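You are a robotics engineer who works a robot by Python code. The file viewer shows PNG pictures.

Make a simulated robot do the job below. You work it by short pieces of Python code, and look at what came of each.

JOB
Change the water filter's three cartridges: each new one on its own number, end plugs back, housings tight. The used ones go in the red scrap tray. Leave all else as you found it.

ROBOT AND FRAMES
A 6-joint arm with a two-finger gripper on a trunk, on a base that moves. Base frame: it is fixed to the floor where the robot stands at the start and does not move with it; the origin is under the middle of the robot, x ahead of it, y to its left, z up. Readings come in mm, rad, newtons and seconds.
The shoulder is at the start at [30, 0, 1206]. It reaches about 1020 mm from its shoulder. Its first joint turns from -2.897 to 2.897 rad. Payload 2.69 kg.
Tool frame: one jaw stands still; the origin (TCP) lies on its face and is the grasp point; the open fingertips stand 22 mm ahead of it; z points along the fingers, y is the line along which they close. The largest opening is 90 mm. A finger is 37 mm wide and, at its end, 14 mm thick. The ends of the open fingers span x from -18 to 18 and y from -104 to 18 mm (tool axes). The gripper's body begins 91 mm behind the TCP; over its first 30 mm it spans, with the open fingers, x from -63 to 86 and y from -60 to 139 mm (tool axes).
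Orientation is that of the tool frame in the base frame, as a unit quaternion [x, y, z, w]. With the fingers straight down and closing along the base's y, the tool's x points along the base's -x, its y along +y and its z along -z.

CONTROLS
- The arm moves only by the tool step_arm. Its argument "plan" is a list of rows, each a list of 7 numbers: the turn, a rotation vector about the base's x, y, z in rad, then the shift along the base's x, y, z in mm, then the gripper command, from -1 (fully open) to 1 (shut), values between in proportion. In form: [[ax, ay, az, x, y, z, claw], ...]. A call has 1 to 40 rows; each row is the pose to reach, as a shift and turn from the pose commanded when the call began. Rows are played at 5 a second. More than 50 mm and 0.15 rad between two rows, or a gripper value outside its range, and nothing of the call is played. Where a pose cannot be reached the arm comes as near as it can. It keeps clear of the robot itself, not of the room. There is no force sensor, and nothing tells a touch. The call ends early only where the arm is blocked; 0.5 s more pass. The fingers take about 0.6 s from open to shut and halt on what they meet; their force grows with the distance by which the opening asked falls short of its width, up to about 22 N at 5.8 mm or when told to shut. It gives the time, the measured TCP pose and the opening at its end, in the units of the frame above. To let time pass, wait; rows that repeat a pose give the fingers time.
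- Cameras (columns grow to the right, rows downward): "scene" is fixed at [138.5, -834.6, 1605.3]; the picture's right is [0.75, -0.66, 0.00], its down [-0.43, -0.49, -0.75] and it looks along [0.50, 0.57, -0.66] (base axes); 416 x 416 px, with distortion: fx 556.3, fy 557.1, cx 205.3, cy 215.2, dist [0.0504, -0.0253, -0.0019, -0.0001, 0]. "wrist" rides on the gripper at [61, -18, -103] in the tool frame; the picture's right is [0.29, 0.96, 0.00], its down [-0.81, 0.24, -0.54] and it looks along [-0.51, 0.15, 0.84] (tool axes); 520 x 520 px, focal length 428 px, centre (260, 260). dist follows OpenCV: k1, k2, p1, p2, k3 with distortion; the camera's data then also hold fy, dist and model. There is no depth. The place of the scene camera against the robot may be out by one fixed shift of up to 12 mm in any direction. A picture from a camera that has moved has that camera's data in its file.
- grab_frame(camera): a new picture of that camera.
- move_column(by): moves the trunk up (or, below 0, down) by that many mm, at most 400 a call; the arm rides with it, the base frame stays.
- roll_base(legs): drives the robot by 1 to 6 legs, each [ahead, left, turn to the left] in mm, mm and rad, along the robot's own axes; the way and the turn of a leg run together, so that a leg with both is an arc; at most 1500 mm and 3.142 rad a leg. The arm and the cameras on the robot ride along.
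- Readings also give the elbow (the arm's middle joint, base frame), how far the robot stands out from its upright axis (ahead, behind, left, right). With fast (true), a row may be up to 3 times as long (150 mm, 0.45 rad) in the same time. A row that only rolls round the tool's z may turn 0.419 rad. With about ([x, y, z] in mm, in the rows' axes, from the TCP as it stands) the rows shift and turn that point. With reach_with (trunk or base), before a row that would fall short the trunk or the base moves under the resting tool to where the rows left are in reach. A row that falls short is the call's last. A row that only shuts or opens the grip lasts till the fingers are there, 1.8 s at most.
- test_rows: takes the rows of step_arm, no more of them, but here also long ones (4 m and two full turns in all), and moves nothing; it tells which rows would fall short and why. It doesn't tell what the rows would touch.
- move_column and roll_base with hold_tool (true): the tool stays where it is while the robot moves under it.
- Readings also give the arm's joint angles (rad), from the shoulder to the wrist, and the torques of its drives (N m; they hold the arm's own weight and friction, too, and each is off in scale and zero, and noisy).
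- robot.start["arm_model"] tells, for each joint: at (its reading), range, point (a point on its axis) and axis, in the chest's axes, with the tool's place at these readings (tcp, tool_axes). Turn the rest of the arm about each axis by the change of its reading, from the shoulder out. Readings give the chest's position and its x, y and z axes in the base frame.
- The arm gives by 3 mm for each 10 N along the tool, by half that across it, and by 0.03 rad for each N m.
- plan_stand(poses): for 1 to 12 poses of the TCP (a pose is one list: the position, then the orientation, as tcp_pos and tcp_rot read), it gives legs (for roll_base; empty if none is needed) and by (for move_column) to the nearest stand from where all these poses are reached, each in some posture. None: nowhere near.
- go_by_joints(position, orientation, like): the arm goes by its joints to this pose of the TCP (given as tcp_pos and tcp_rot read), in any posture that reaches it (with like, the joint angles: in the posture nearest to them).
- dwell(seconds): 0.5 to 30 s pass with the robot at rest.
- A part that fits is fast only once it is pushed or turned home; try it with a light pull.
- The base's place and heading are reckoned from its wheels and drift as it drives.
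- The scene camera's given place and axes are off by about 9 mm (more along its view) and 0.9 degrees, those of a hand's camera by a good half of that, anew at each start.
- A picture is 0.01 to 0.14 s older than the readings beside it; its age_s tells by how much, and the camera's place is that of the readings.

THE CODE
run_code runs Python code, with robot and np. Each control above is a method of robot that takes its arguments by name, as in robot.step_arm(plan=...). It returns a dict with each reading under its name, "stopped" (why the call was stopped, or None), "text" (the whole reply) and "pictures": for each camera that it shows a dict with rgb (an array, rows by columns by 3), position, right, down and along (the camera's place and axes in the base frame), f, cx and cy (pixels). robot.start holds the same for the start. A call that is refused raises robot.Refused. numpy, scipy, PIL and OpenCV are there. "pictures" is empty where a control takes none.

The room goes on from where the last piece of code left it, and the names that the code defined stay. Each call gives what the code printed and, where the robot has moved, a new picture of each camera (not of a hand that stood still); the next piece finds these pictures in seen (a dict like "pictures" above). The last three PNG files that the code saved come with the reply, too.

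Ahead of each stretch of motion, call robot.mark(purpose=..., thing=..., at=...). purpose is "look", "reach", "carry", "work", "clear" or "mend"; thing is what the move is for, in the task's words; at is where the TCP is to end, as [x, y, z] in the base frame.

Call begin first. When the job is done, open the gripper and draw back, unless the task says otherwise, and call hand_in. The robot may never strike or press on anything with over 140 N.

Request:
begin()

```text
The code runs in /workdir/runs/start0.
time: 0.0
tcp_pos: [100.6, -522.5, 1149.7]
tcp_rot: [0.0, 1.0, 0.001, 0.001]
finger_gap: 90.2
joint angles: [1.438, 0.389, 0.0, 1.775, 0.0, 0.976, -1.438]
joint torques: [0.7, -15.4, -1.91, -7.93, 0.15, -0.04, 0.1]
elbow: [54.2, -188.1, 1563.1]
trunk travel left (down, up): [-275.0, 265.0]
robot x, y, heading: [2.5, 2.7, -0.001]
stands out: [270.0, 270.0, 270.0, 629.0]
chest position: [-0.3, -2.6, 1205.3]
chest axes: [[1.0, 0.0, -0.0007], [0.0, 1.0, 0.0025], [0.0007, -0.0025, 1.0]]
at 0 s; pictures: scene, wrist
```

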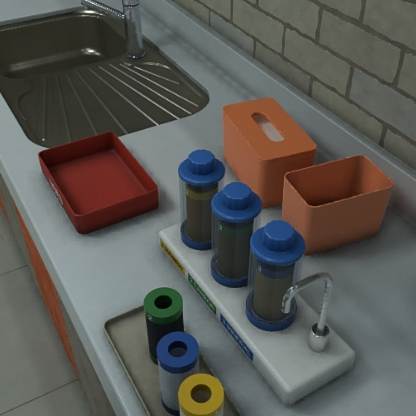

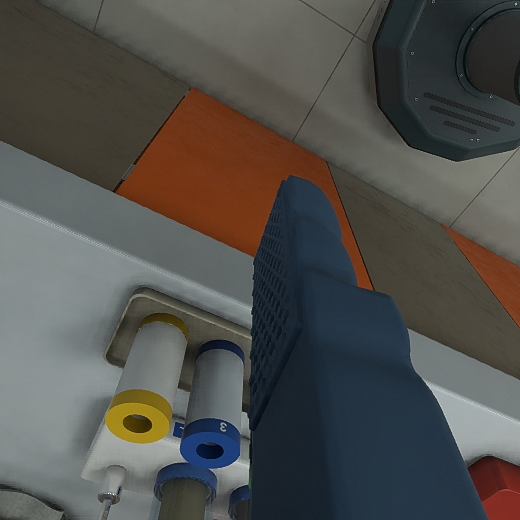

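```python
import numpy as np, cv2
from PIL import Image
s=robot.start
print(s.keys())
for k,v in s.items():
    if k not in('pictures',): print(k, v)
for c,p in s['pictures'].items():
    print(c,{k:v for k,v in p.items() if k!='rgb'})
def up(p,name,box=None,sc=3):
    im=Image.fromarray(p['rgb'])
    if box: im=im.crop(box)
    im=im.resize((int(im.width*sc),int(im.height*sc)),Image.LANCZOS)
    im.save(name)
up(s['pictures']['scene'],'a.png',sc=3)
up(s['pictures']['wrist'],'b.png',sc=2)
```

```text
dict_keys(['stopped', 'text', 'time', 'tcp_pos', 'tcp_rot', 'finger_gap', 'joint angles', 'joint torques', 'elbow', 'trunk travel left (down, up)', 'robot x, y, heading', 'stands out', 'chest position', 'chest axes', 'pictures', 'arm_model'])
stopped None
text time: 0.0
tcp_pos: [100.6, -522.5, 1149.7]
tcp_rot: [0.0, 1.0, 0.001, 0.001]
finger_gap: 90.2
joint angles: [1.438, 0.389, 0.0, 1.775, 0.0, 0.976, -1.438]
joint torques: [0.7, -15.4, -1.91, -7.93, 0.15, -0.04, 0.1]
elbow: [54.2, -188.1, 1563.1]
trunk travel left (down, up): [-275.0, 265.0]
robot x, y, heading: [2.5, 2.7, -0.001]
stands out: [270.0, 270.0, 270.0, 629.0]
chest position: [-0.3, -2.6, 1205.3]
chest axes: [[1.0, 0.0, -0.0007], [0.0, 1.0, 0.0025], [0.0007, -0.0025, 1.0]]
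time 0.0
tcp_pos [100.6, -522.5, 1149.7]
tcp_rot [0.0, 1.0, 0.001, 0.001]
finger_gap 90.2
joint angles [1.438, 0.389, 0.0, 1.775, 0.0, 0.976, -1.438]
joint torques [0.7, -15.4, -1.91, -7.93, 0.15, -0.04, 0.1]
elbow [54.2, -188.1, 1563.1]
trunk travel left (down, up) [-275.0, 265.0]
robot x, y, heading [2.5, 2.7, -0.001]
stands out [270.0, 270.0, 270.0, 629.0]
chest position [-0.3, -2.6, 1205.3]
chest axes [[1.0, 0.0, -0.0007], [0.0, 1.0, 0.0025], [0.0007, -0.0025, 1.0]]
arm_model {'at': [1.4378, 0.38938, 0.0, 1.77483, -0.00035, 0.97564, -1.43763], 'range': [[-2.86234, 2.86234], [-1.46608, 2.05949], [0.0, 0.0], [0.03491, 2.56563], [-2.86234, 2.86234], [-2.00713, 2.00713], [-3.00197, 3.00197]], 'point': [[29.2, 2.6, -172.4], [29.1, 3.0, 0.7], [35.2, -42.5, 113.4], [54.1, -185.0, 361.4], [70.2, -305.4, 327.5], [98.3, -515.0, 185.6], [98.4, -515.2, 115.6]], 'axis': [[0.0007, -0.0025, -1.0], [0.9912, 0.1326, 0.0004], [0.0, 0.0, 0.0], [0.9912, 0.1326, 0.0004], [0.1103, -0.8231, -0.5571], [0.9912, 0.1327, 0.0001], [0.0007, -0.0041, -1.0]], 'slides': [False, False, False, False, False, False, False], 'tcp': [98.5, -515.9, -52.4], 'tool_axes': [[-1.0, 0.0, -0.0007], [0.0, 1.0, -0.0041], [0.0007, -0.0041, -1.0]]}
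scene {'position': array([ 138.5, -834.6, 1605.3]), 'right': array([ 0.7523, -0.6588,  0.    ]), 'down': array([-0.4322, -0.4936, -0.7547]), 'along': array([ 0.4972,  0.5678, -0.6561]), 'f': 556.3, 'cx': 205.3, 'cy': 215.2, 'fy': 557.1, 'dist': array([ 0.0504, -0.0253, -0.0019, -0.0001,  0.    ]), 'model': 'radial', 'age_s': 0.11}
wrist {'position': array([  40.3, -539.8, 1252.7]), 'right': array([-0.2886,  0.9574,  0.0017]), 'down': array([0.8083, 0.2427, 0.5365]), 'along': array([ 0.5132,  0.1562, -0.8439]), 'f': 428.5, 'cx': 260.0, 'cy': 260.0, 'age_s': 0.051}
at 0 s; pictures: a.png, b.png
```

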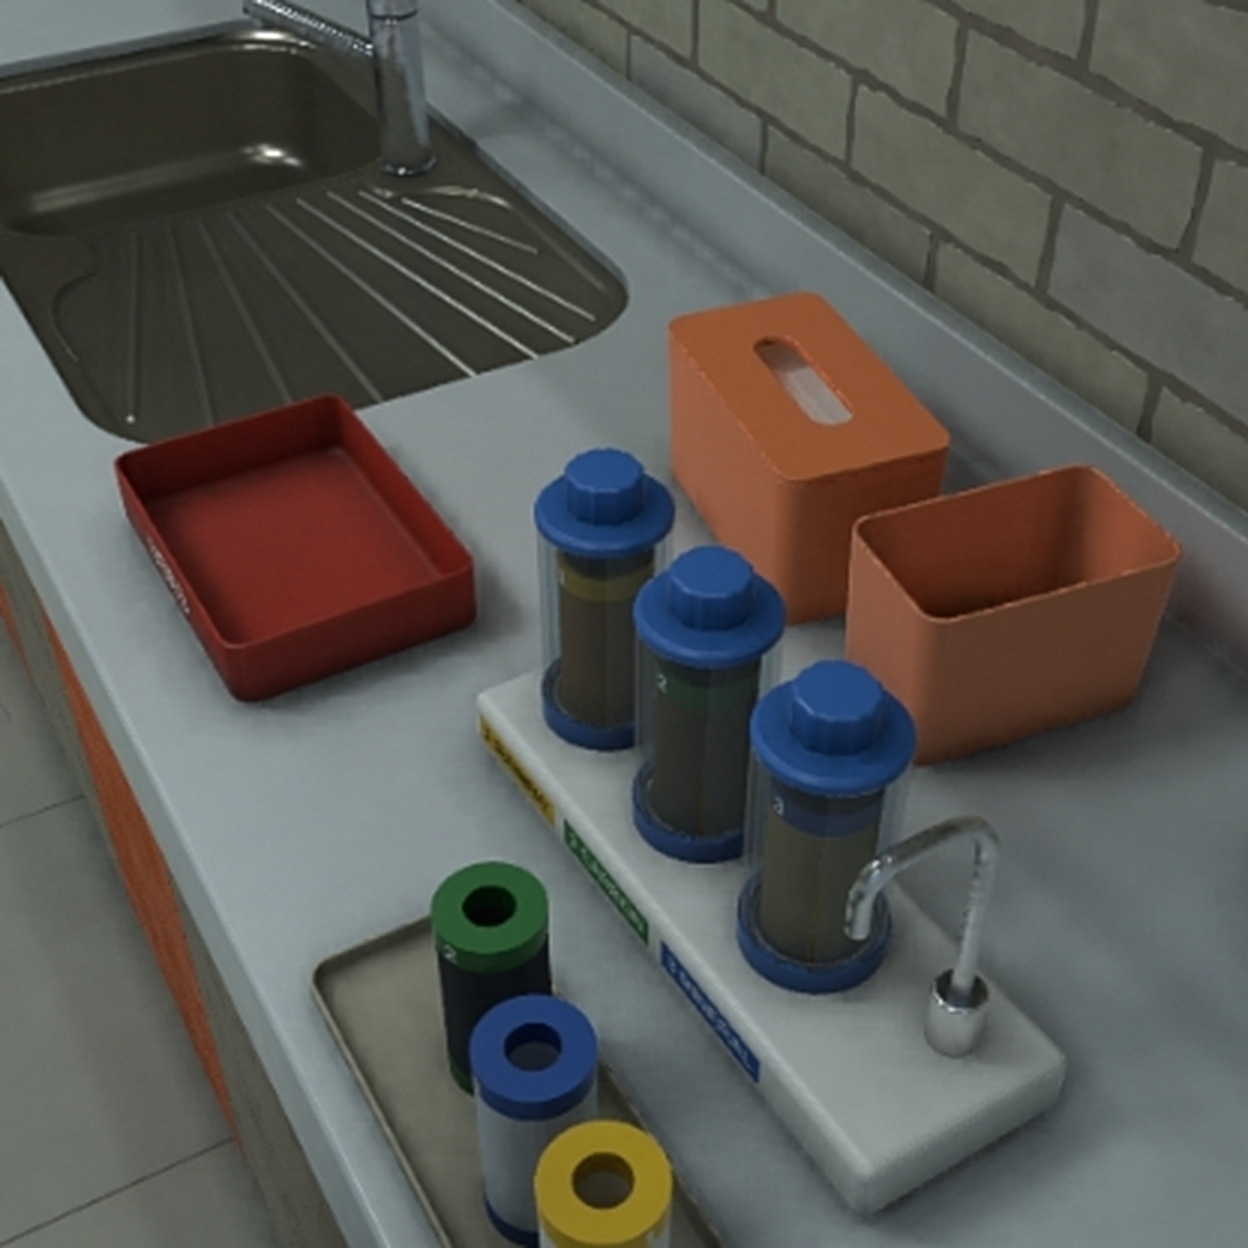

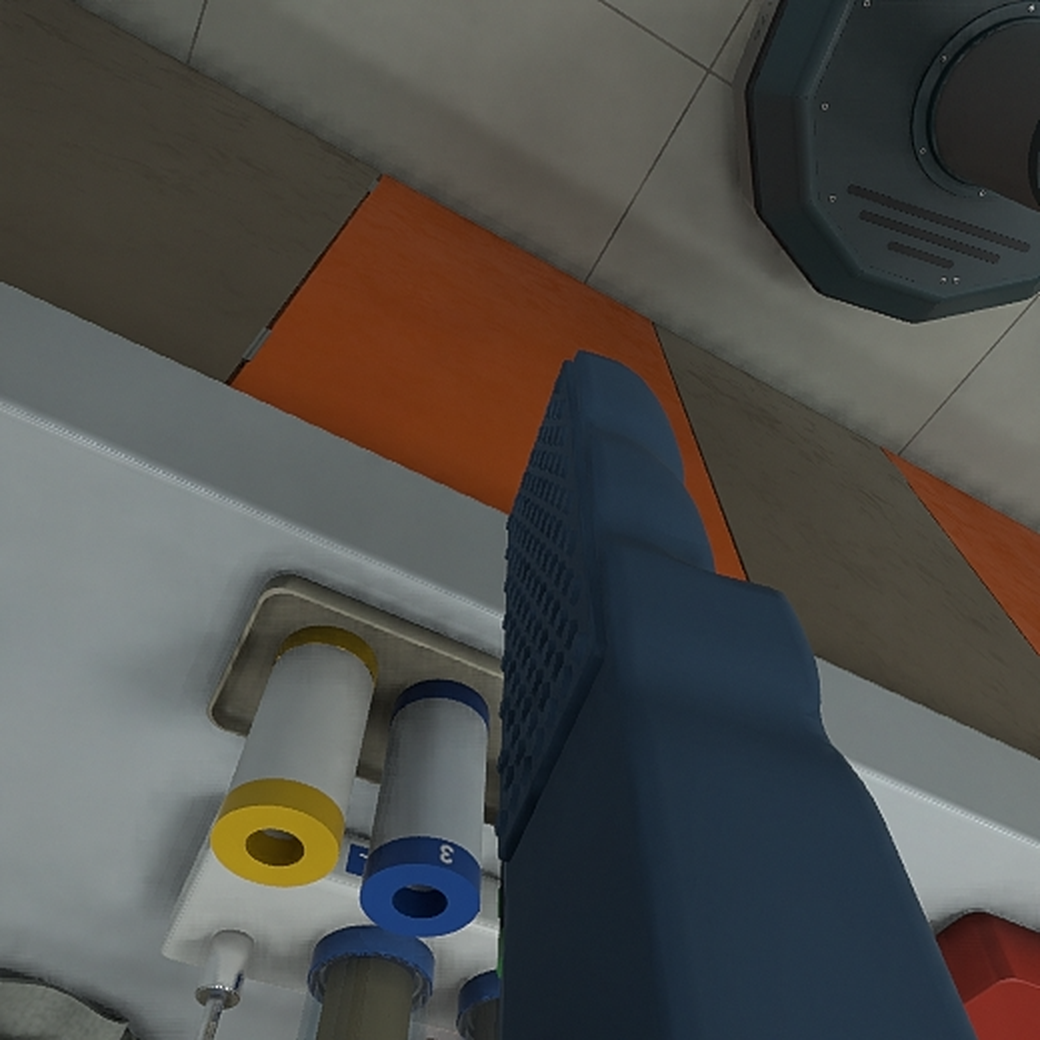

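```python
P0=s['pictures']
up(P0['scene'],'a.png',box=(150,135,330,345),sc=6)
up(P0['scene'],'b.png',box=(90,270,270,416),sc=6)
up(P0['wrist'],'c.png',box=(60,270,280,520),sc=5)
def ray(p,u,v):
    if 'dist' in p:
        K=np.array([[p['f'],0,p['cx']],[0,p.get('fy',p['f']),p['cy']],[0,0,1]])
        x,y=cv2.undistortPoints(np.array([[[u,v]]],float),K,np.array(p['dist']))[0,0]
    else:
        x,y=(u-p['cx'])/p['f'],(v-p['cy'])/p['f']
    d=np.array(p['along'])+x*np.array(p['right'])+y*np.array(p['down'])
    return np.array(p['position'],float),d/np.linalg.norm(d)
def proj(p,X):
    X=np.atleast_2d(np.array(X,float))-p['position']
    c=np.stack([X@p['right'],X@p['down'],X@p['along']],1)
    x=c[:,0]/c[:,2];y=c[:,1]/c[:,2]
    if 'dist' in p:
        k1,k2,p1,p2,k3=p['dist'];r2=x*x+y*y;r=1+k1*r2+k2*r2**2+k3*r2**3
        x,y=x*r+2*p1*x*y+p2*(r2+2*x*x),y*r+p1*(r2+2*y*y)+2*p2*x*y
    return np.stack([p['cx']+p['f']*x,p['cy']+p.get('fy',p['f'])*y],1)
def onz(p,u,v,z):
    o,d=ray(p,u,v);return o+d*(z-o[2])/d[2]
def tri(obs):
    A=np.zeros((3,3));b=np.zeros(3);R=[]
    for p,u,v in obs:
        o,d=ray(p,u,v);M=np.eye(3)-np.outer(d,d);A+=M;b+=M@o;R.append((o,M))
    X=np.linalg.solve(A,b)
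    return X,[round(float(np.linalg.norm(M@(X-o))),1) for o,M in R]
S,W=P0['scene'],P0['wrist']
print('yellow',tri([(S,603/3-.33,1180/3-.33),(W,275/2-.25,846/2-.25)]))
print('blue',tri([(S,533/3-.33,1046/3-.33),(W,420/2-.25,900/2-.25)]))
```

```text
yellow (array([ 375.97163971, -553.3591499 , 1010.59739348]), [5.0, 5.0])
blue (array([ 394.4989133 , -484.8873107 , 1011.12212107]), [5.8, 5.8])
at 0 s; pictures: a.png, b.png, c.png
```

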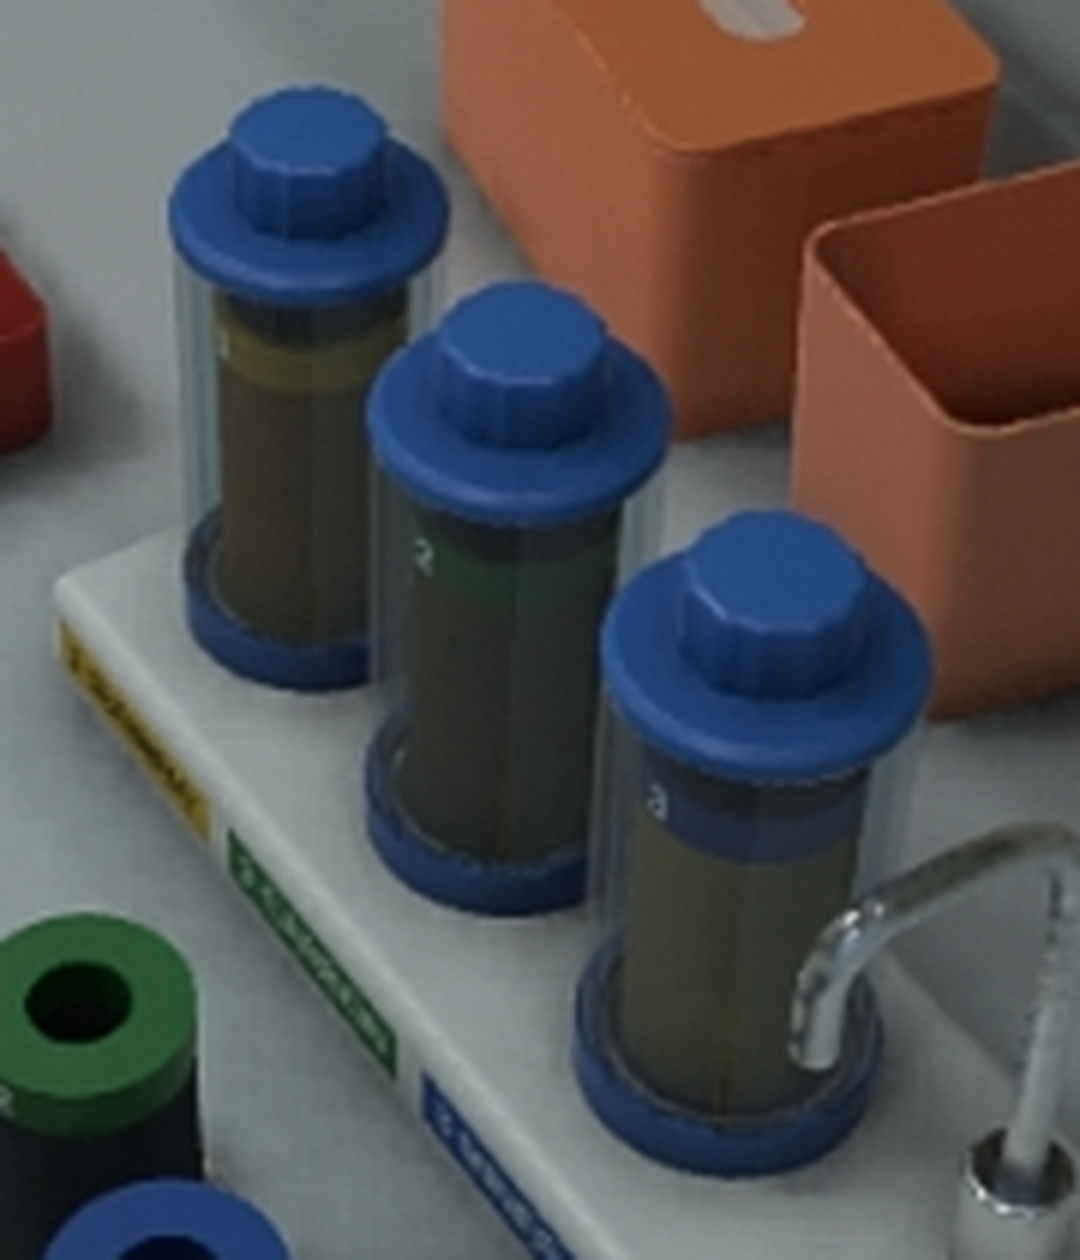

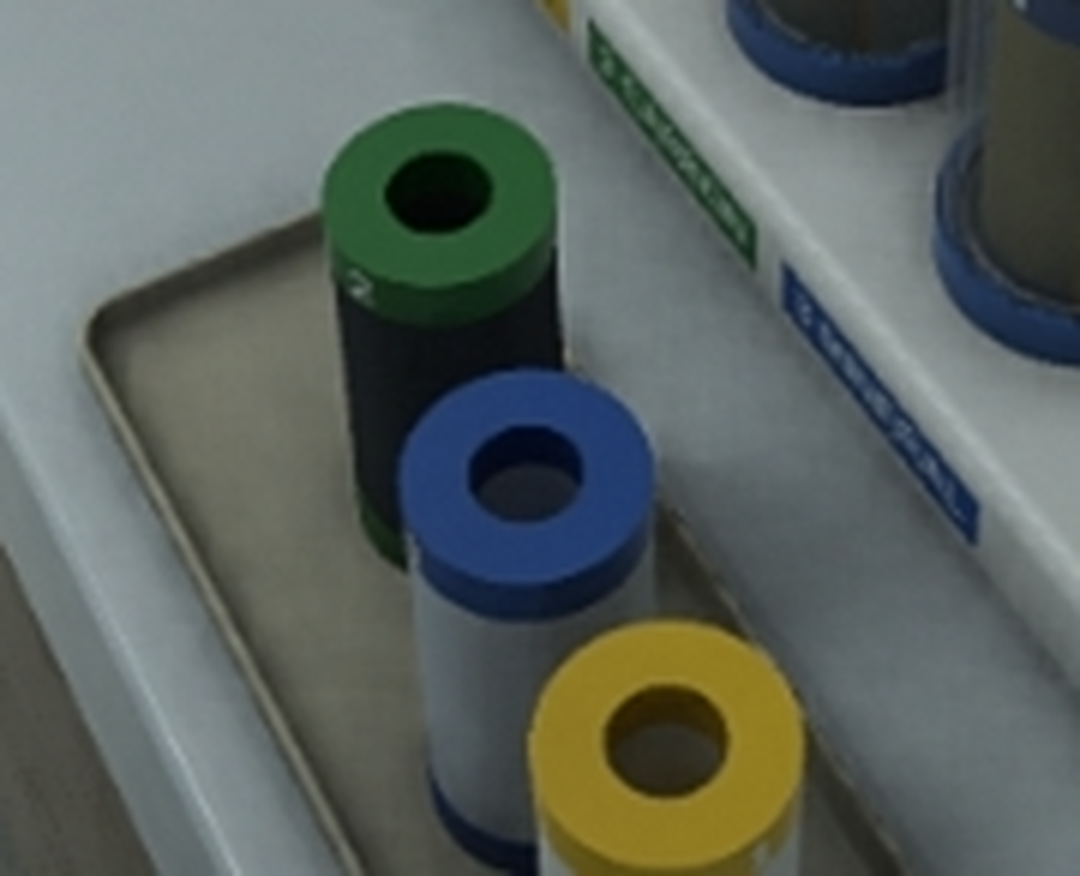

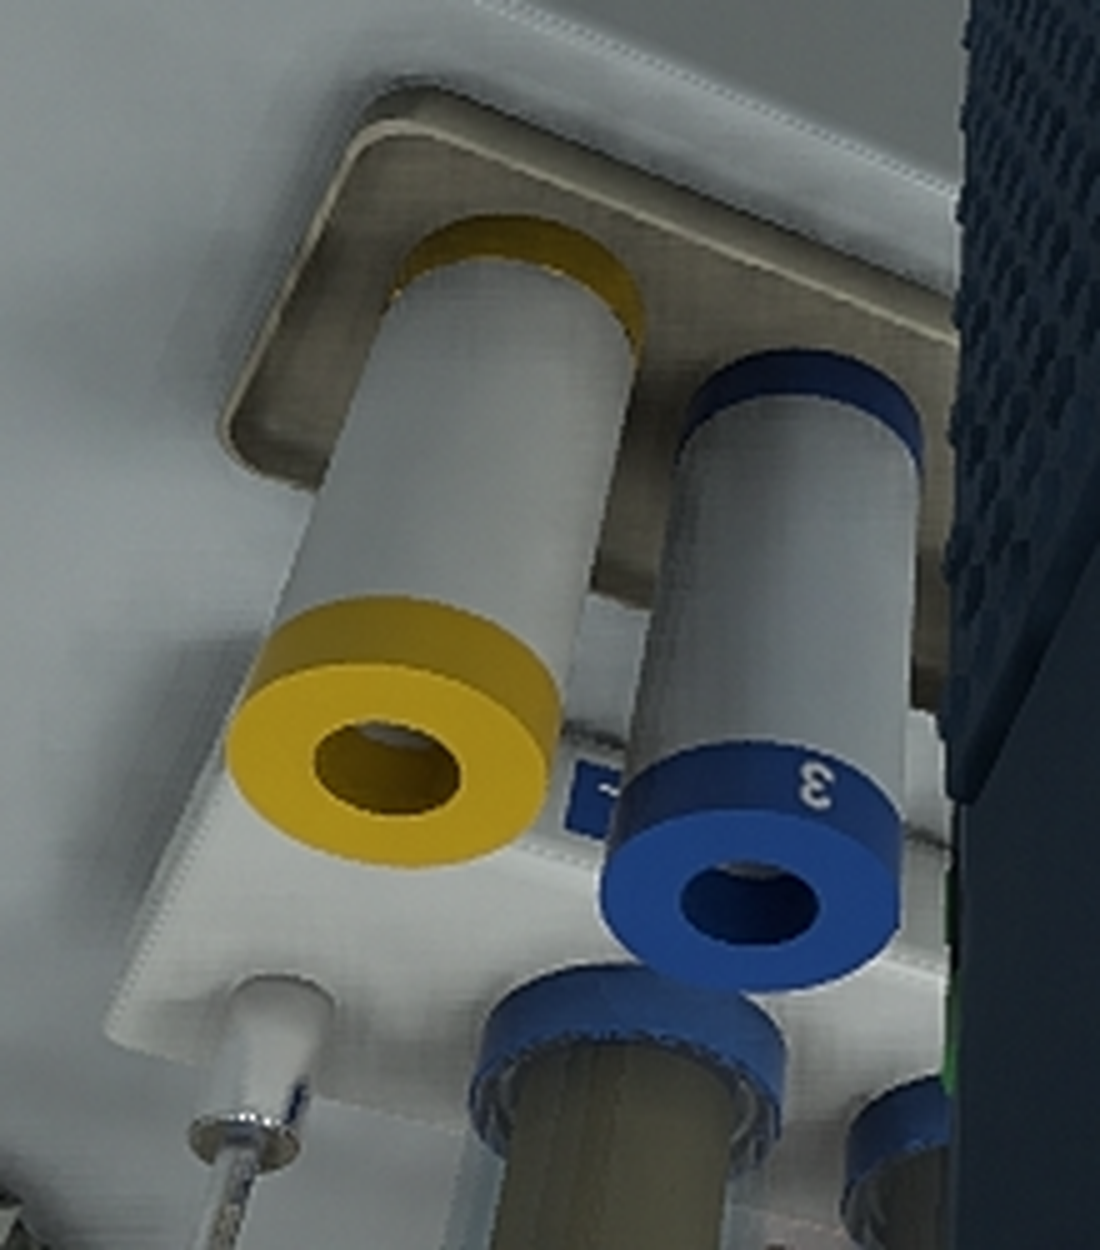

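```python
def s3(u,v): return (S,u/3-.33,v/3-.33)
def w2(u,v): return (W,u/2-.25,v/2-.25)
print('base corner front-right top',tri([s3(866,1175),w2(216,835)]))
print('base corner back-right top',tri([s3(1062,1057),w2(166,950)]))
print('tap collar top',tri([s3(959,990),w2(217,995)]))
for z in (890,900,910):
    print(z,'yellow bottom',onz(*w2(325,665),z),'blue bottom',onz(*w2(441,715),z))
    print(' base front bottom',onz(*s3(866,1215),z), onz(*s3(482,735),z), onz(*s3(1064,1092),z))
    print(' red tray bottom corners',onz(*s3(245,702),z),onz(*s3(476,617),z))
    print(' counter edge',onz(*s3(0,480),z),onz(*s3(380,1248),z), onz(*w2(0,402),z),onz(*w2(1040,845),z))
    print(' orange',onz(*s3(925,765),z),onz(*s3(1138,700),z),onz(*s3(795,625),z),onz(*s3(672,470),z))
for z in (920,930,940):
    print(z,'rings',onz(*s3(603,702),z),onz(*s3(703,810),z),onz(*s3(814,933),z))
for z in (1060,1070,1080,1090,1100,1110):
    print(z,'knobs',onz(*s3(604,473),z),onz(*s3(712,573),z),onz(*s3(837,690),z))
for z in (930,940,950):
    print(z,'red rim',[onz(*s3(*q),z).round() for q in((115,462),(335,394),(474,566),(228,648))])
print('green',onz(*s3(490,906),1011))
```

```text
base corner front-right top (array([ 502.65170076, -590.76970506,  921.65286659]), [3.6, 3.6])
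base corner back-right top (array([ 618.83649845, -610.10620709,  927.82976164]), [5.4, 5.4])
tap collar top (array([ 583.24498222, -568.82265009,  969.33179013]), [5.3, 5.3])
890 yellow bottom [ 384.47434108 -550.03942063  890.        ] blue bottom [ 403.56381818 -478.30280307  890.        ]
 base front bottom [ 501.44057277 -597.01721925  890.        ] [ 563.50107513 -223.20480302  890.        ] [ 625.47387419 -616.3169452   890.        ]
 red tray bottom corners [ 469.96226214 -101.71735792  890.        ] [ 629.67685431 -131.13675523  890.        ]
 counter edge [462.90156128 220.95568241 890.        ] [ 320.90859286 -460.87264246  890.        ] [ 267.88248236 -720.86545579  890.        ] [405.60203698 -70.0957567  890.        ]
 orange [ 748.67769662 -419.84312242  890.        ] [ 892.68561435 -469.49844041  890.        ] [ 783.68034577 -276.97216746  890.        ] [842.84656251 -92.37284296 890.        ]
900 yellow bottom [ 374.98511193 -549.75710961  900.        ] blue bottom [ 393.54827315 -479.998342    900.        ]
 base front bottom [ 496.36660978 -600.33866173  900.        ] [ 557.55949712 -231.75219847  900.        ] [ 618.66590726 -619.36857465  900.        ]
 red tray bottom corners [ 465.32837059 -111.96316586  900.        ] [ 622.8101291  -140.97127564  900.        ]
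 counter edge [458.36637938 206.19885755 900.        ] [ 318.3584937 -466.0974063  900.       ] [ 261.60780681 -715.87330096  900.        ] [395.53029623 -83.0459702  900.        ]
 orange [ 740.147322   -425.64148503  900.        ] [ 882.1419877  -474.60261432  900.        ] [ 774.66062893 -284.76788719  900.        ] [ 832.99969319 -102.74928861  900.        ]
910 yellow bottom [ 365.49588279 -549.47479859  910.        ] blue bottom [ 383.53272812 -481.69388093  910.        ]
 base front bottom [ 491.29264679 -603.66010421  910.        ] [ 551.61791911 -240.29959393  910.        ] [ 611.85794033 -622.42020411  910.        ]
 red tray bottom corners [ 460.69447905 -122.2089738   910.        ] [ 615.94340389 -150.80579605  910.        ]
 counter edge [453.83119748 191.44203269 910.        ] [ 315.80839454 -471.32217014  910.        ] [ 255.33313125 -710.88114613  910.        ] [385.45855548 -95.99618369 910.        ]
 orange [ 731.61694738 -431.43984764  910.        ] [ 871.59836105 -479.70678823  910.        ] [ 765.64091209 -292.56360692  910.        ] [ 823.15282387 -113.12573426  910.        ]
920 rings [ 618.02915575 -274.2694677   920.        ] [ 602.08566459 -378.71024986  920.        ] [ 585.23972768 -480.65582755  920.        ]
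930 rings [ 611.03179465 -282.44589456  930.        ] [ 595.3209533  -385.36266122  930.        ] [ 578.72083482 -485.8206338   930.        ]
940 rings [ 604.03443356 -290.62232141  940.        ] [ 588.55624201 -392.01507257  940.        ] [ 572.20194196 -490.98544005  940.        ]
1060 knobs [ 644.57163587 -245.61322319 1060.        ] [ 627.93284585 -351.36832114 1060.        ] [ 610.68558992 -456.803336   1060.        ]
1070 knobs [ 635.29102637 -256.41437442 1070.        ] [ 618.95736729 -360.23007942 1070.        ] [ 602.02640067 -463.73157118 1070.        ]
1080 knobs [ 626.01041688 -267.21552565 1080.        ] [ 609.98188873 -369.09183769 1080.        ] [ 593.36721142 -470.65980635 1080.        ]
1090 knobs [ 616.72980738 -278.01667689 1090.        ] [ 601.00641017 -377.95359597 1090.        ] [ 584.70802217 -477.58804152 1090.        ]
1100 knobs [ 607.44919788 -288.81782812 1100.        ] [ 592.03093161 -386.81535425 1100.        ] [ 576.04883291 -484.5162767  1100.        ]
1110 knobs [ 598.16858839 -299.61897936 1110.        ] [ 583.05545305 -395.67711252 1110.        ] [ 567.38964366 -491.44451187 1110.        ]
930 red rim [array([515., 130., 930.]), array([681., 103., 930.]), array([ 633., -129.,  930.]), array([470., -94., 930.])]
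940 red rim [array([509., 116., 940.]), array([673.,  89., 940.]), array([ 625., -139.,  940.]), array([ 465., -105.,  940.])]
950 red rim [array([504., 101., 950.]), array([665.,  75., 950.]), array([ 618., -149.,  950.]), array([ 460., -116.,  950.])]
green [ 425.21116603 -418.55441355 1011.        ]
at 0 s; pictures: none, as the robot has not moved
```

```python
from scipy.spatial.transform import Rotation as Rot
R0=Rot.from_quat([0,1,0,0])
def RY(yaw): return Rot.from_rotvec([0,0,yaw])*R0
am=s['arm_model']
pt=np.array(am['point'])
print('upper',np.linalg.norm(pt[3]-pt[1]),'fore',np.linalg.norm(pt[5]-pt[3]))
def pose(x,y,z,yaw): return [x,y,z]+list(RY(yaw).as_quat())
poses=[pose(595,-497,1095,-1.72),pose(595,-497,1280,-1.72),pose(600,-487,1020,-1.72),pose(627,-290,1280,-1.72),pose(590,0,990,-1.72),pose(400,-556,1000,-1.72),pose(480,-240,1070,-1.72),pose(450,-420,1000,-1.72)]
r=robot.plan_stand(poses=poses);print(r['text'])
r=robot.test_rows(plan=[[0,0,-1.72,495,25,-55,-1],[0,0,-1.72,495,25,130,-1]]);print(r['text'])
```

```text
upper 407.52115282522453 fore 376.50933587362744
legs: [[75.0, -150.0, 0.0]]
by: 100.0
would fall short: row 2 (row 2: the arm is stretched; short by 84.0 mm and 0.0 rad; the last pose is in reach with the trunk moved by 100.0 mm; with reach_with the robot looks for a place from which the rows are in reach)
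at 0 s; pictures: scene, wrist
```

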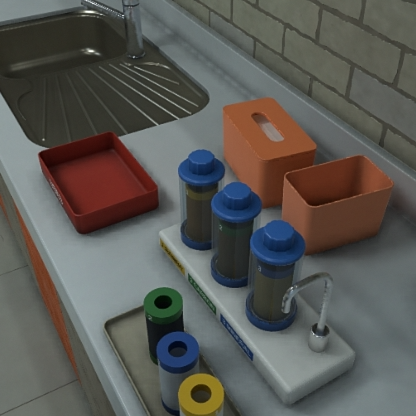

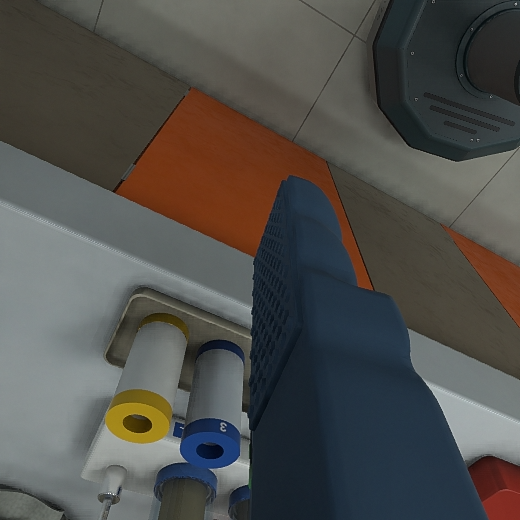

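```python
import pickle,time
class St: pass
st=St(); st.pos=np.array(s['tcp_pos'],float); st.yaw=0.0; st.g=-1.0; st.last=s
LOG=[]   # pictures with the pose at which they were taken
def gcmd(gap): return float(np.clip(1-2*gap/90.0,-1,1))
def yaw_of(r,near):
    M=(Rot.from_quat(r['tcp_rot'])*R0.inv()).as_matrix()
    y=np.arctan2(M[1,0]-M[0,1],M[0,0]+M[1,1])
    return y+2*np.pi*np.round((near-y)/(2*np.pi))
def tilt_of(r):
    z=Rot.from_quat(r['tcp_rot']).as_matrix()[:,2]; return z[:2]
def rep(r,tag=''):
    st.last=r
    print(tag,'t',r['time'],'tcp',r['tcp_pos'],'d',np.round(np.array(r['tcp_pos'])-st.pos,1),'yaw %.3f (d %.3f)'%(yaw_of(r,st.yaw),yaw_of(r,st.yaw)-st.yaw),'tilt',np.round(tilt_of(r),4),'gap',r['finger_gap'],'q7',r['joint angles'][6],'tq',r['joint torques'],'stop',r['stopped'])
def sync(r):
    st.pos=np.array(r['tcp_pos'],float); st.yaw=yaw_of(r,st.yaw); st.last=r
def snap(tag,r=None,cams=('wrist','scene')):
    out={}
    for c in cams:
        if r is not None and c in r.get('pictures',{}): q=r
        else: q=robot.grab_frame(camera=c)
        p=dict(q['pictures'][c]); p['cam']=c; p['tag']=tag
        src=q if 'tcp_pos' in q else st.last
        p['tcp']=np.array(src['tcp_pos'],float); p['rot']=np.array(src['tcp_rot'],float); p['gap']=src['finger_gap']
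        out[c]=p
    LOG.append(out); PIC[tag]=out
    return out
PIC={}
def play(rows_abs,**kw):
    # rows_abs: list of (pos, yaw, grip), absolute
    r=None
    for i in range(0,len(rows_abs),40):
        ch=rows_abs[i:i+40]
        plan=[[0,0,float(y-st.yaw)]+[float(a) for a in (np.array(p)-st.pos)]+[float(g)] for p,y,g in ch]
        r=robot.step_arm(plan=plan,**kw)
        st.pos=np.array(ch[-1][0],float); st.yaw=ch[-1][1]; st.g=ch[-1][2]; st.last=r
        if r['stopped']:
            print('STOPPED',r['text']); sync(r); raise RuntimeError('stopped')
    return r
def path(wps,v=40,w=0.14,blend=25,ease=True,vend=None):
    # wps: list of (pos,yaw,grip); corners rounded, speed eased at both ends
    P=[np.r_[st.pos,st.yaw,st.g]]+[np.r_[np.array(p,float),y,g] for p,y,g in wps]
    def L(a,b): return max(np.linalg.norm(a[:3]-b[:3])/v,abs(a[3]-b[3])/w,1e-6)
    pts=[P[0]]
    for i in range(1,len(P)-1):
        a,b,c=P[i-1:i+2]
        la=np.linalg.norm(b[:3]-a[:3]);lc=np.linalg.norm(c[:3]-b[:3])
        fa=min(0.45,blend/max(la,1e-6));fc=min(0.45,blend/max(lc,1e-6))
        p0=b+(a-b)*fa;p2=b+(c-b)*fc
        for t in np.linspace(0,1,9): pts.append((1-t)**2*p0+2*t*(1-t)*b+t*t*p2)
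    pts.append(P[-1]);pts=np.array(pts)
    sL=np.r_[0,np.cumsum([L(pts[i],pts[i+1]) for i in range(len(pts)-1)])]
    T=sL[-1]
    n=1
    while True:
        k=np.arange(n)
        wt=np.minimum(1,np.minimum((k+1)/2.5,(n-k)/3.0)) if ease else np.ones(n)
        if wt.sum()>=T: break
        n+=1
    u=np.cumsum(wt)/wt.sum()*T
    Q=np.stack([np.interp(u,sL,pts[:,j]) for j in range(5)],1)
    return [(q[:3],q[3],q[4]) for q in Q]
def go(wps,tag='',**kw):
    r=play(path(wps,**kw)); rep(r,tag); return r
robot.mark(purpose='reach',thing='housing 1 of the water filter',at=[604,-268,1103])
r=robot.move_column(by=100); sync(r); rep(r)
r=go([((330,-430,1260),-0.9,gcmd(75))],'A')
r=robot.roll_base(legs=[[0,-220,0]],hold_tool=True); print(r['text']); sync(r)
o=snap('A')
print(r.keys())
up(o['wrist'],'a.png',sc=2)
```

```text
t 1.8 tcp [100.3, -522.8, 1249.0] d [0. 0. 0.] yaw 0.000 (d 0.000) tilt [0.    0.002] gap 90.2 q7 -1.438 tq [1.13, -16.3, -1.92, -7.68, 0.16, 0.02, 0.11] stop None
A t 5.2 tcp [329.1, -428.8, 1263.1] d [-0.9  1.2  3.1] yaw -0.900 (d 0.000) tilt [-0.0009  0.0027] gap 75.1 q7 -0.063 tq [0.8, -15.63, -2.49, -8.09, 0.24, 0.04, 0.1] stop None
time: 10.0
tcp_pos: [326.7, -428.0, 1262.3]
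tcp_rot: [0.436, 0.9, 0.0, 0.0]
finger_gap: 75.1
joint angles: [0.609, 0.017, 0.0, 2.239, 0.0, 0.883, 0.291]
joint torques: [0.25, -8.36, -1.53, -7.75, 0.33, 0.02, -0.03]
elbow: [65.6, -243.8, 1711.6]
trunk travel left (down, up): [-373.0, 167.0]
robot x, y, heading: [-2.3, -217.9, 0.001]
stands out: [493.0, 270.0, 270.0, 280.0]
chest position: [-0.1, -221.1, 1303.6]
chest axes: [[1.0, -0.0025, -0.0015], [0.0025, 1.0, 0.0012], [0.0015, -0.0012, 1.0]]
dict_keys(['stopped', 'text', 'time', 'tcp_pos', 'tcp_rot', 'finger_gap', 'joint angles', 'joint torques', 'elbow', 'trunk travel left (down, up)', 'robot x, y, heading', 'stands out', 'chest position', 'chest axes', 'pictures'])
at 10 s; pictures: scene, wrist, a.png
```

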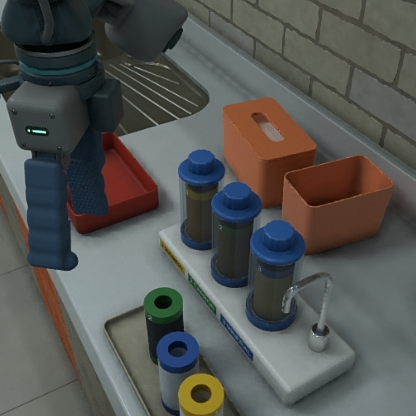

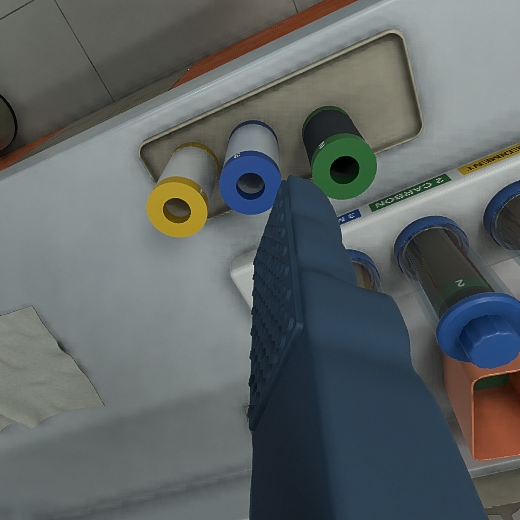

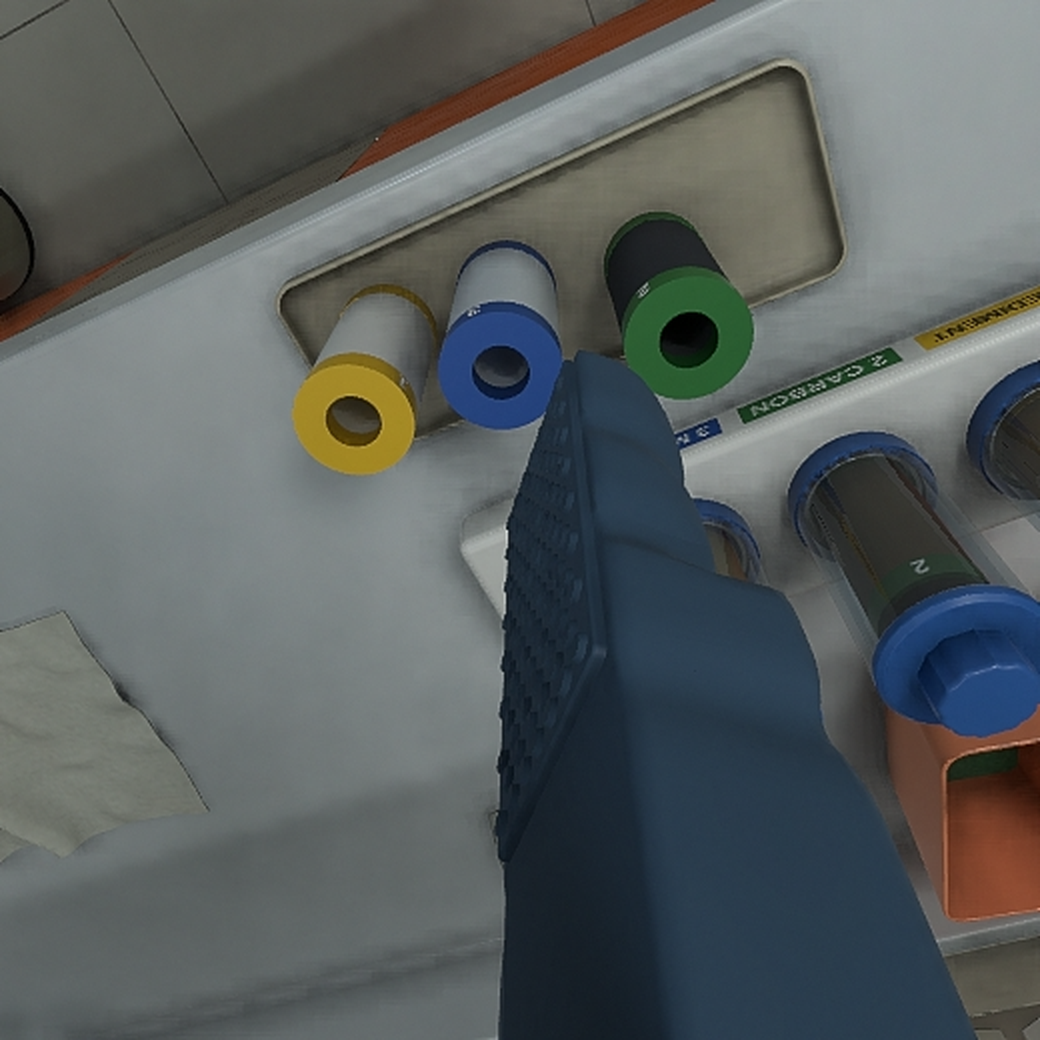

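```python
up(PIC['A']['scene'],'c.png',box=(0,0,200,290),sc=4)
r=go([((520,-315,1245),-2.0,gcmd(66))],'B')
o=snap('B',r)
up(o['wrist'],'a.png',sc=2); up(o['scene'],'b.png',sc=2.5)
```

```text
B t 12.7 tcp [520.1, -314.3, 1244.8] d [ 0.1  0.7 -0.2] yaw -2.001 (d -0.001) tilt [-0.0038  0.0023] gap 66.1 q7 1.803 tq [1.05, -14.07, -2.1, -7.39, 0.25, -0.14, 0.03] stop None
at 13 s; pictures: scene, wrist, c.png, a.png, b.png
```

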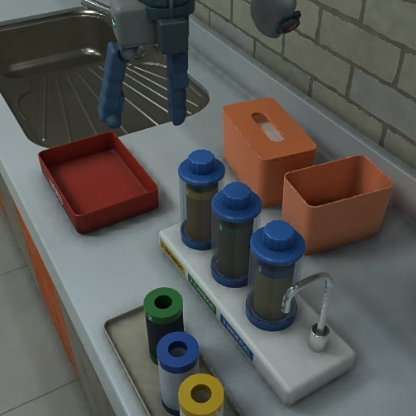

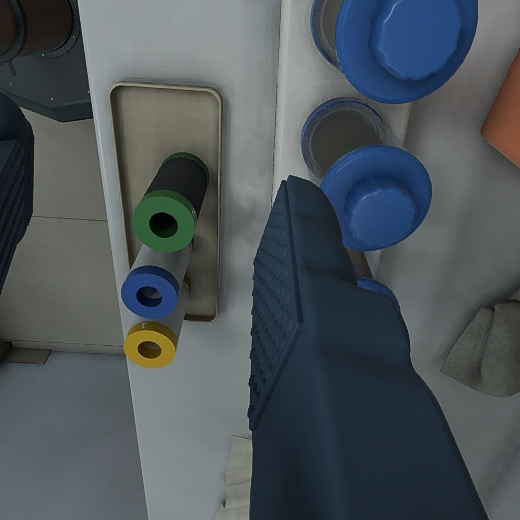

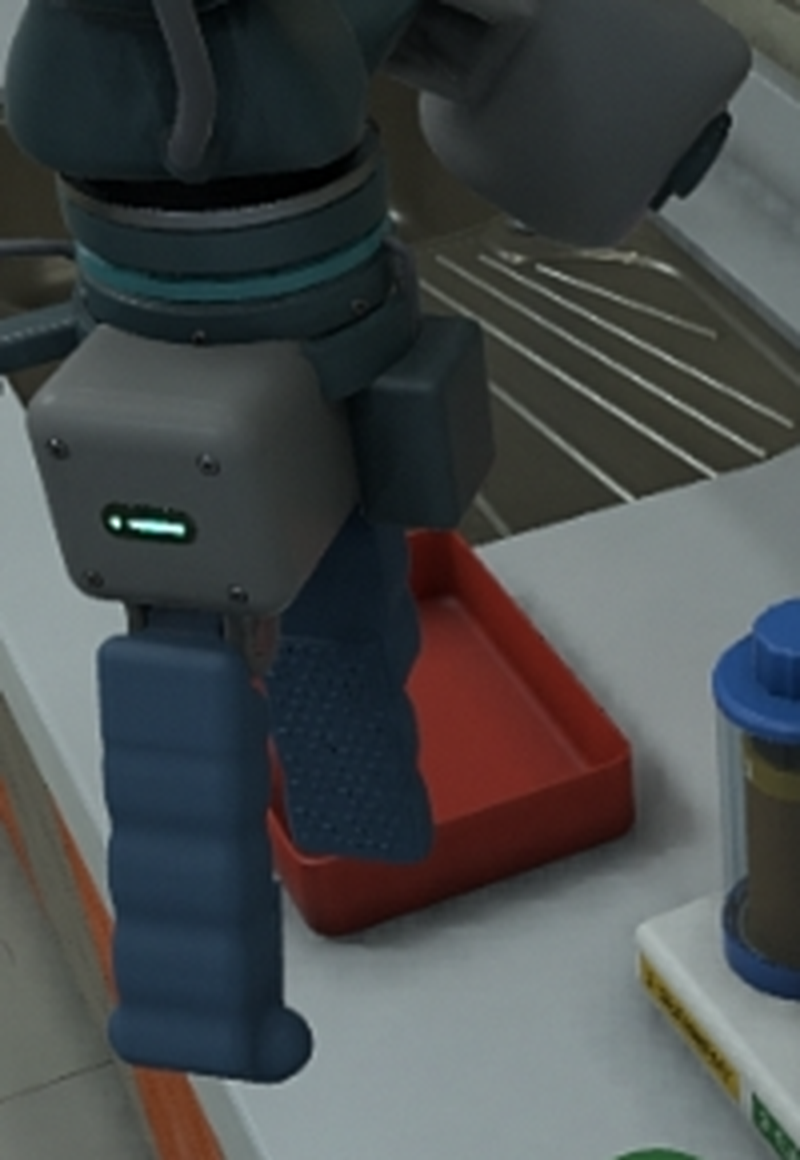

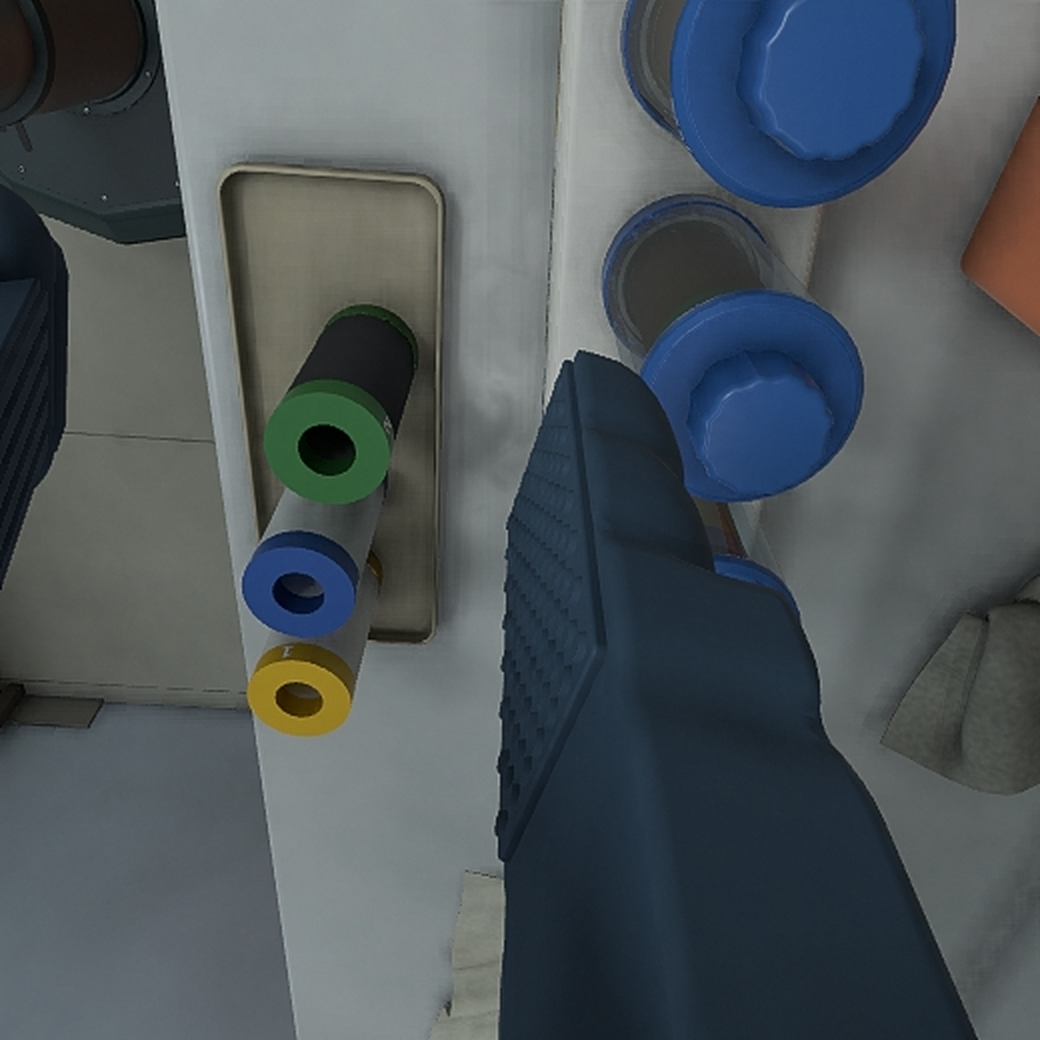

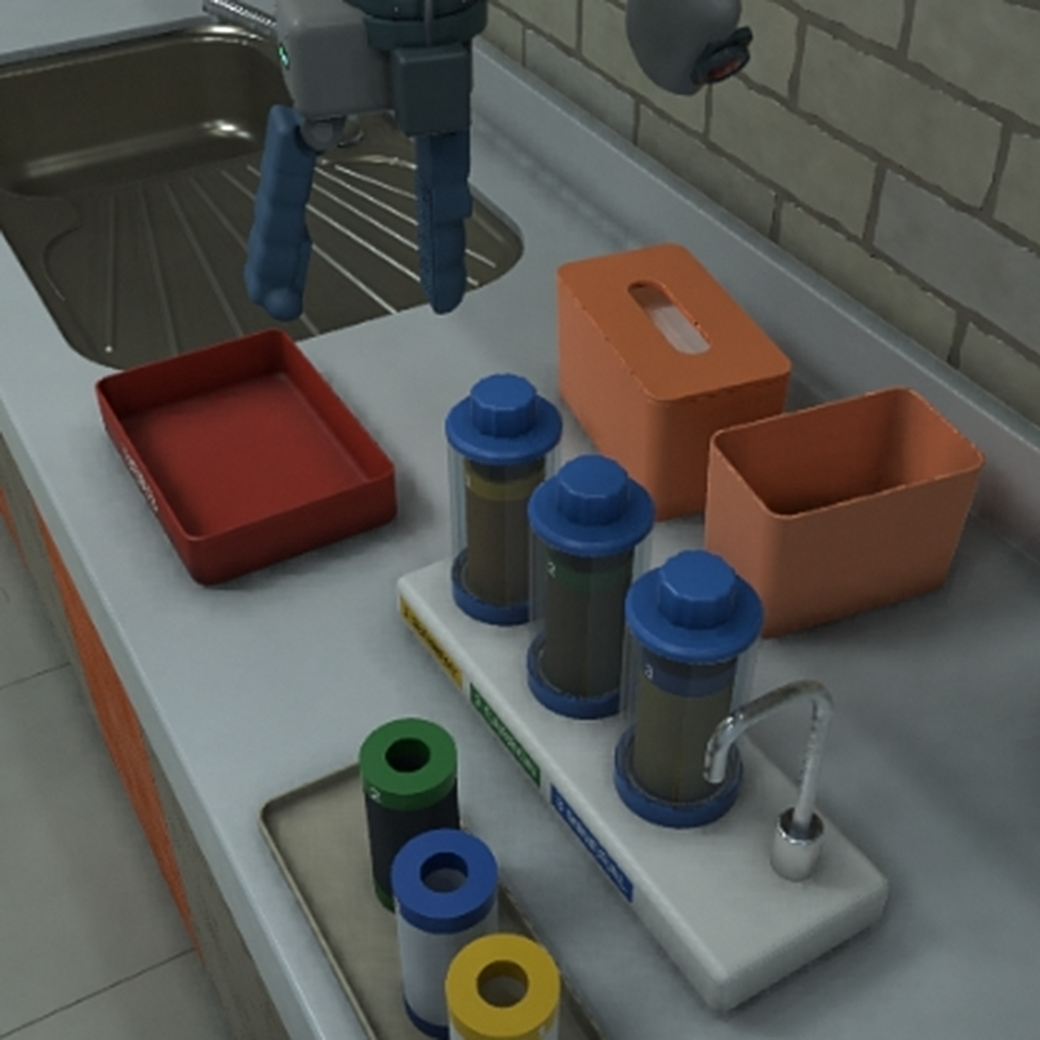

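```python
from scipy.optimize import least_squares
from scipy.ndimage import map_coordinates, gaussian_filter
PIC['0']={'wrist':dict(W,cam='wrist',tag='0',tcp=np.array(s['tcp_pos']),rot=np.array(s['tcp_rot'])),'scene':dict(S,cam='scene',tag='0')}
CAL={'wrist':np.zeros(6),'scene':np.zeros(6)}
def corr(p,d=None,extra=None):
    d=CAL[p['cam']] if d is None else d
    M=np.stack([p['right'],p['down'],p['along']],1).astype(float)
    U,_,Vt=np.linalg.svd(M);M=U@Vt
    q=dict(p); q['position']=np.array(p['position'])+M@d[3:6]
    M2=M@Rot.from_rotvec(d[:3]).as_matrix()
    if extra is not None: q['position']=q['position']+extra
    q['right'],q['down'],q['along']=M2.T
    return q
WA,WB=PIC['A']['wrist'],PIC['B']['wrist']
def c2(p,u,v): return (p,u/2-.25,v/2-.25)
obs={'y':[s3(603,1180),w2(275,846),c2(WA,353,421),c2(WB,299,699)],
'b':[s3(533,1046),w2(420,900),c2(WA,501,373),c2(WB,298,593)],
'g':[s3(490,906),c2(WA,689,339),c2(WB,327,450)],
'k2':[s3(712,573),c2(WA,987,698),c2(WB,764,433)],
'k1':[s3(604,473),c2(WB,838,74)]}
for k,v in obs.items():
    print(k,tri(v), tri(v[-2:]))
for p in (W,WA,WB):
    pass
for t in '0AB':
    p=PIC[t]['wrist'];Rm=Rot.from_quat(p['rot']).as_matrix()
    print(t,Rm.T@(p['position']-p['tcp']),Rm.T@p['along'],Rm.T@p['right'])
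```

```text
y (array([ 370.3858396 , -553.92844417, 1015.9571188 ]), [6.5, 5.1, 2.4, 2.8]) (array([ 369.16897998, -550.7925222 , 1020.11732134]), [1.3, 1.3])
b (array([ 389.11855268, -486.00524761, 1016.15415824]), [7.4, 5.3, 2.4, 2.8]) (array([ 387.85792153, -483.15723179, 1020.84592415]), [1.0, 1.0])
g (array([ 422.79038099, -413.94334644, 1011.90771554]), [5.2, 4.7, 3.9]) (array([ 420.93745466, -409.95510446, 1020.21232523]), [1.2, 1.2])
k2 (array([ 591.37555793, -383.45413646, 1101.45597369]), [3.7, 4.6, 2.5]) (array([ 587.03479521, -380.1016623 , 1108.47530488]), [0.5, 0.5])
k1 (array([ 609.30017028, -284.53795559, 1096.16759376]), [1.5, 1.5]) (array([ 609.30017028, -284.53795559, 1096.16759376]), [1.5, 1.5])
0 [  60.09384521  -17.09384521 -103.15478769] [-0.51151086  0.15451086  0.84523542] [ 2.88597938e-01  9.57402062e-01 -3.62395875e-04]
A [  59.80872556  -18.76822705 -102.        ] [-0.51404632  0.15275577  0.844     ] [0.28756807 0.95772125 0.0018    ]
B [  60.54291078  -17.77745203 -104.79321616] [-0.51230157  0.15397852  0.84478022] [0.29100004 0.95674084 0.00208529]
at 13 s; pictures: none, as the robot has not moved
```

```python
def ty(yaw): return np.array([-np.sin(yaw),np.cos(yaw),0.])   # tool y in base
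def tx(yaw): return np.array([-np.cos(yaw),-np.sin(yaw),0.])  # tool x in base
K1=np.array([605,-282,1103.])
Y0=-3.05
r=go([(K1+ty(Y0)*28+[0,0,68],Y0,gcmd(60))],'C')
o=snap('C',r)
up(o['wrist'],'a.png',sc=2); up(o['scene'],'b.png',box=(100,20,320,260),sc=4.5)
```

```text
C t 15.2 tcp [609.2, -309.9, 1171.9] d [ 1.6 -0.   0.9] yaw -3.054 (d -0.004) tilt [-0.004  -0.0002] gap 59.9 q7 2.899 tq [1.16, -18.85, -1.5, -7.75, 0.24, 0.11, 0.15] stop None
at 15 s; pictures: scene, wrist, a.png, b.png
```

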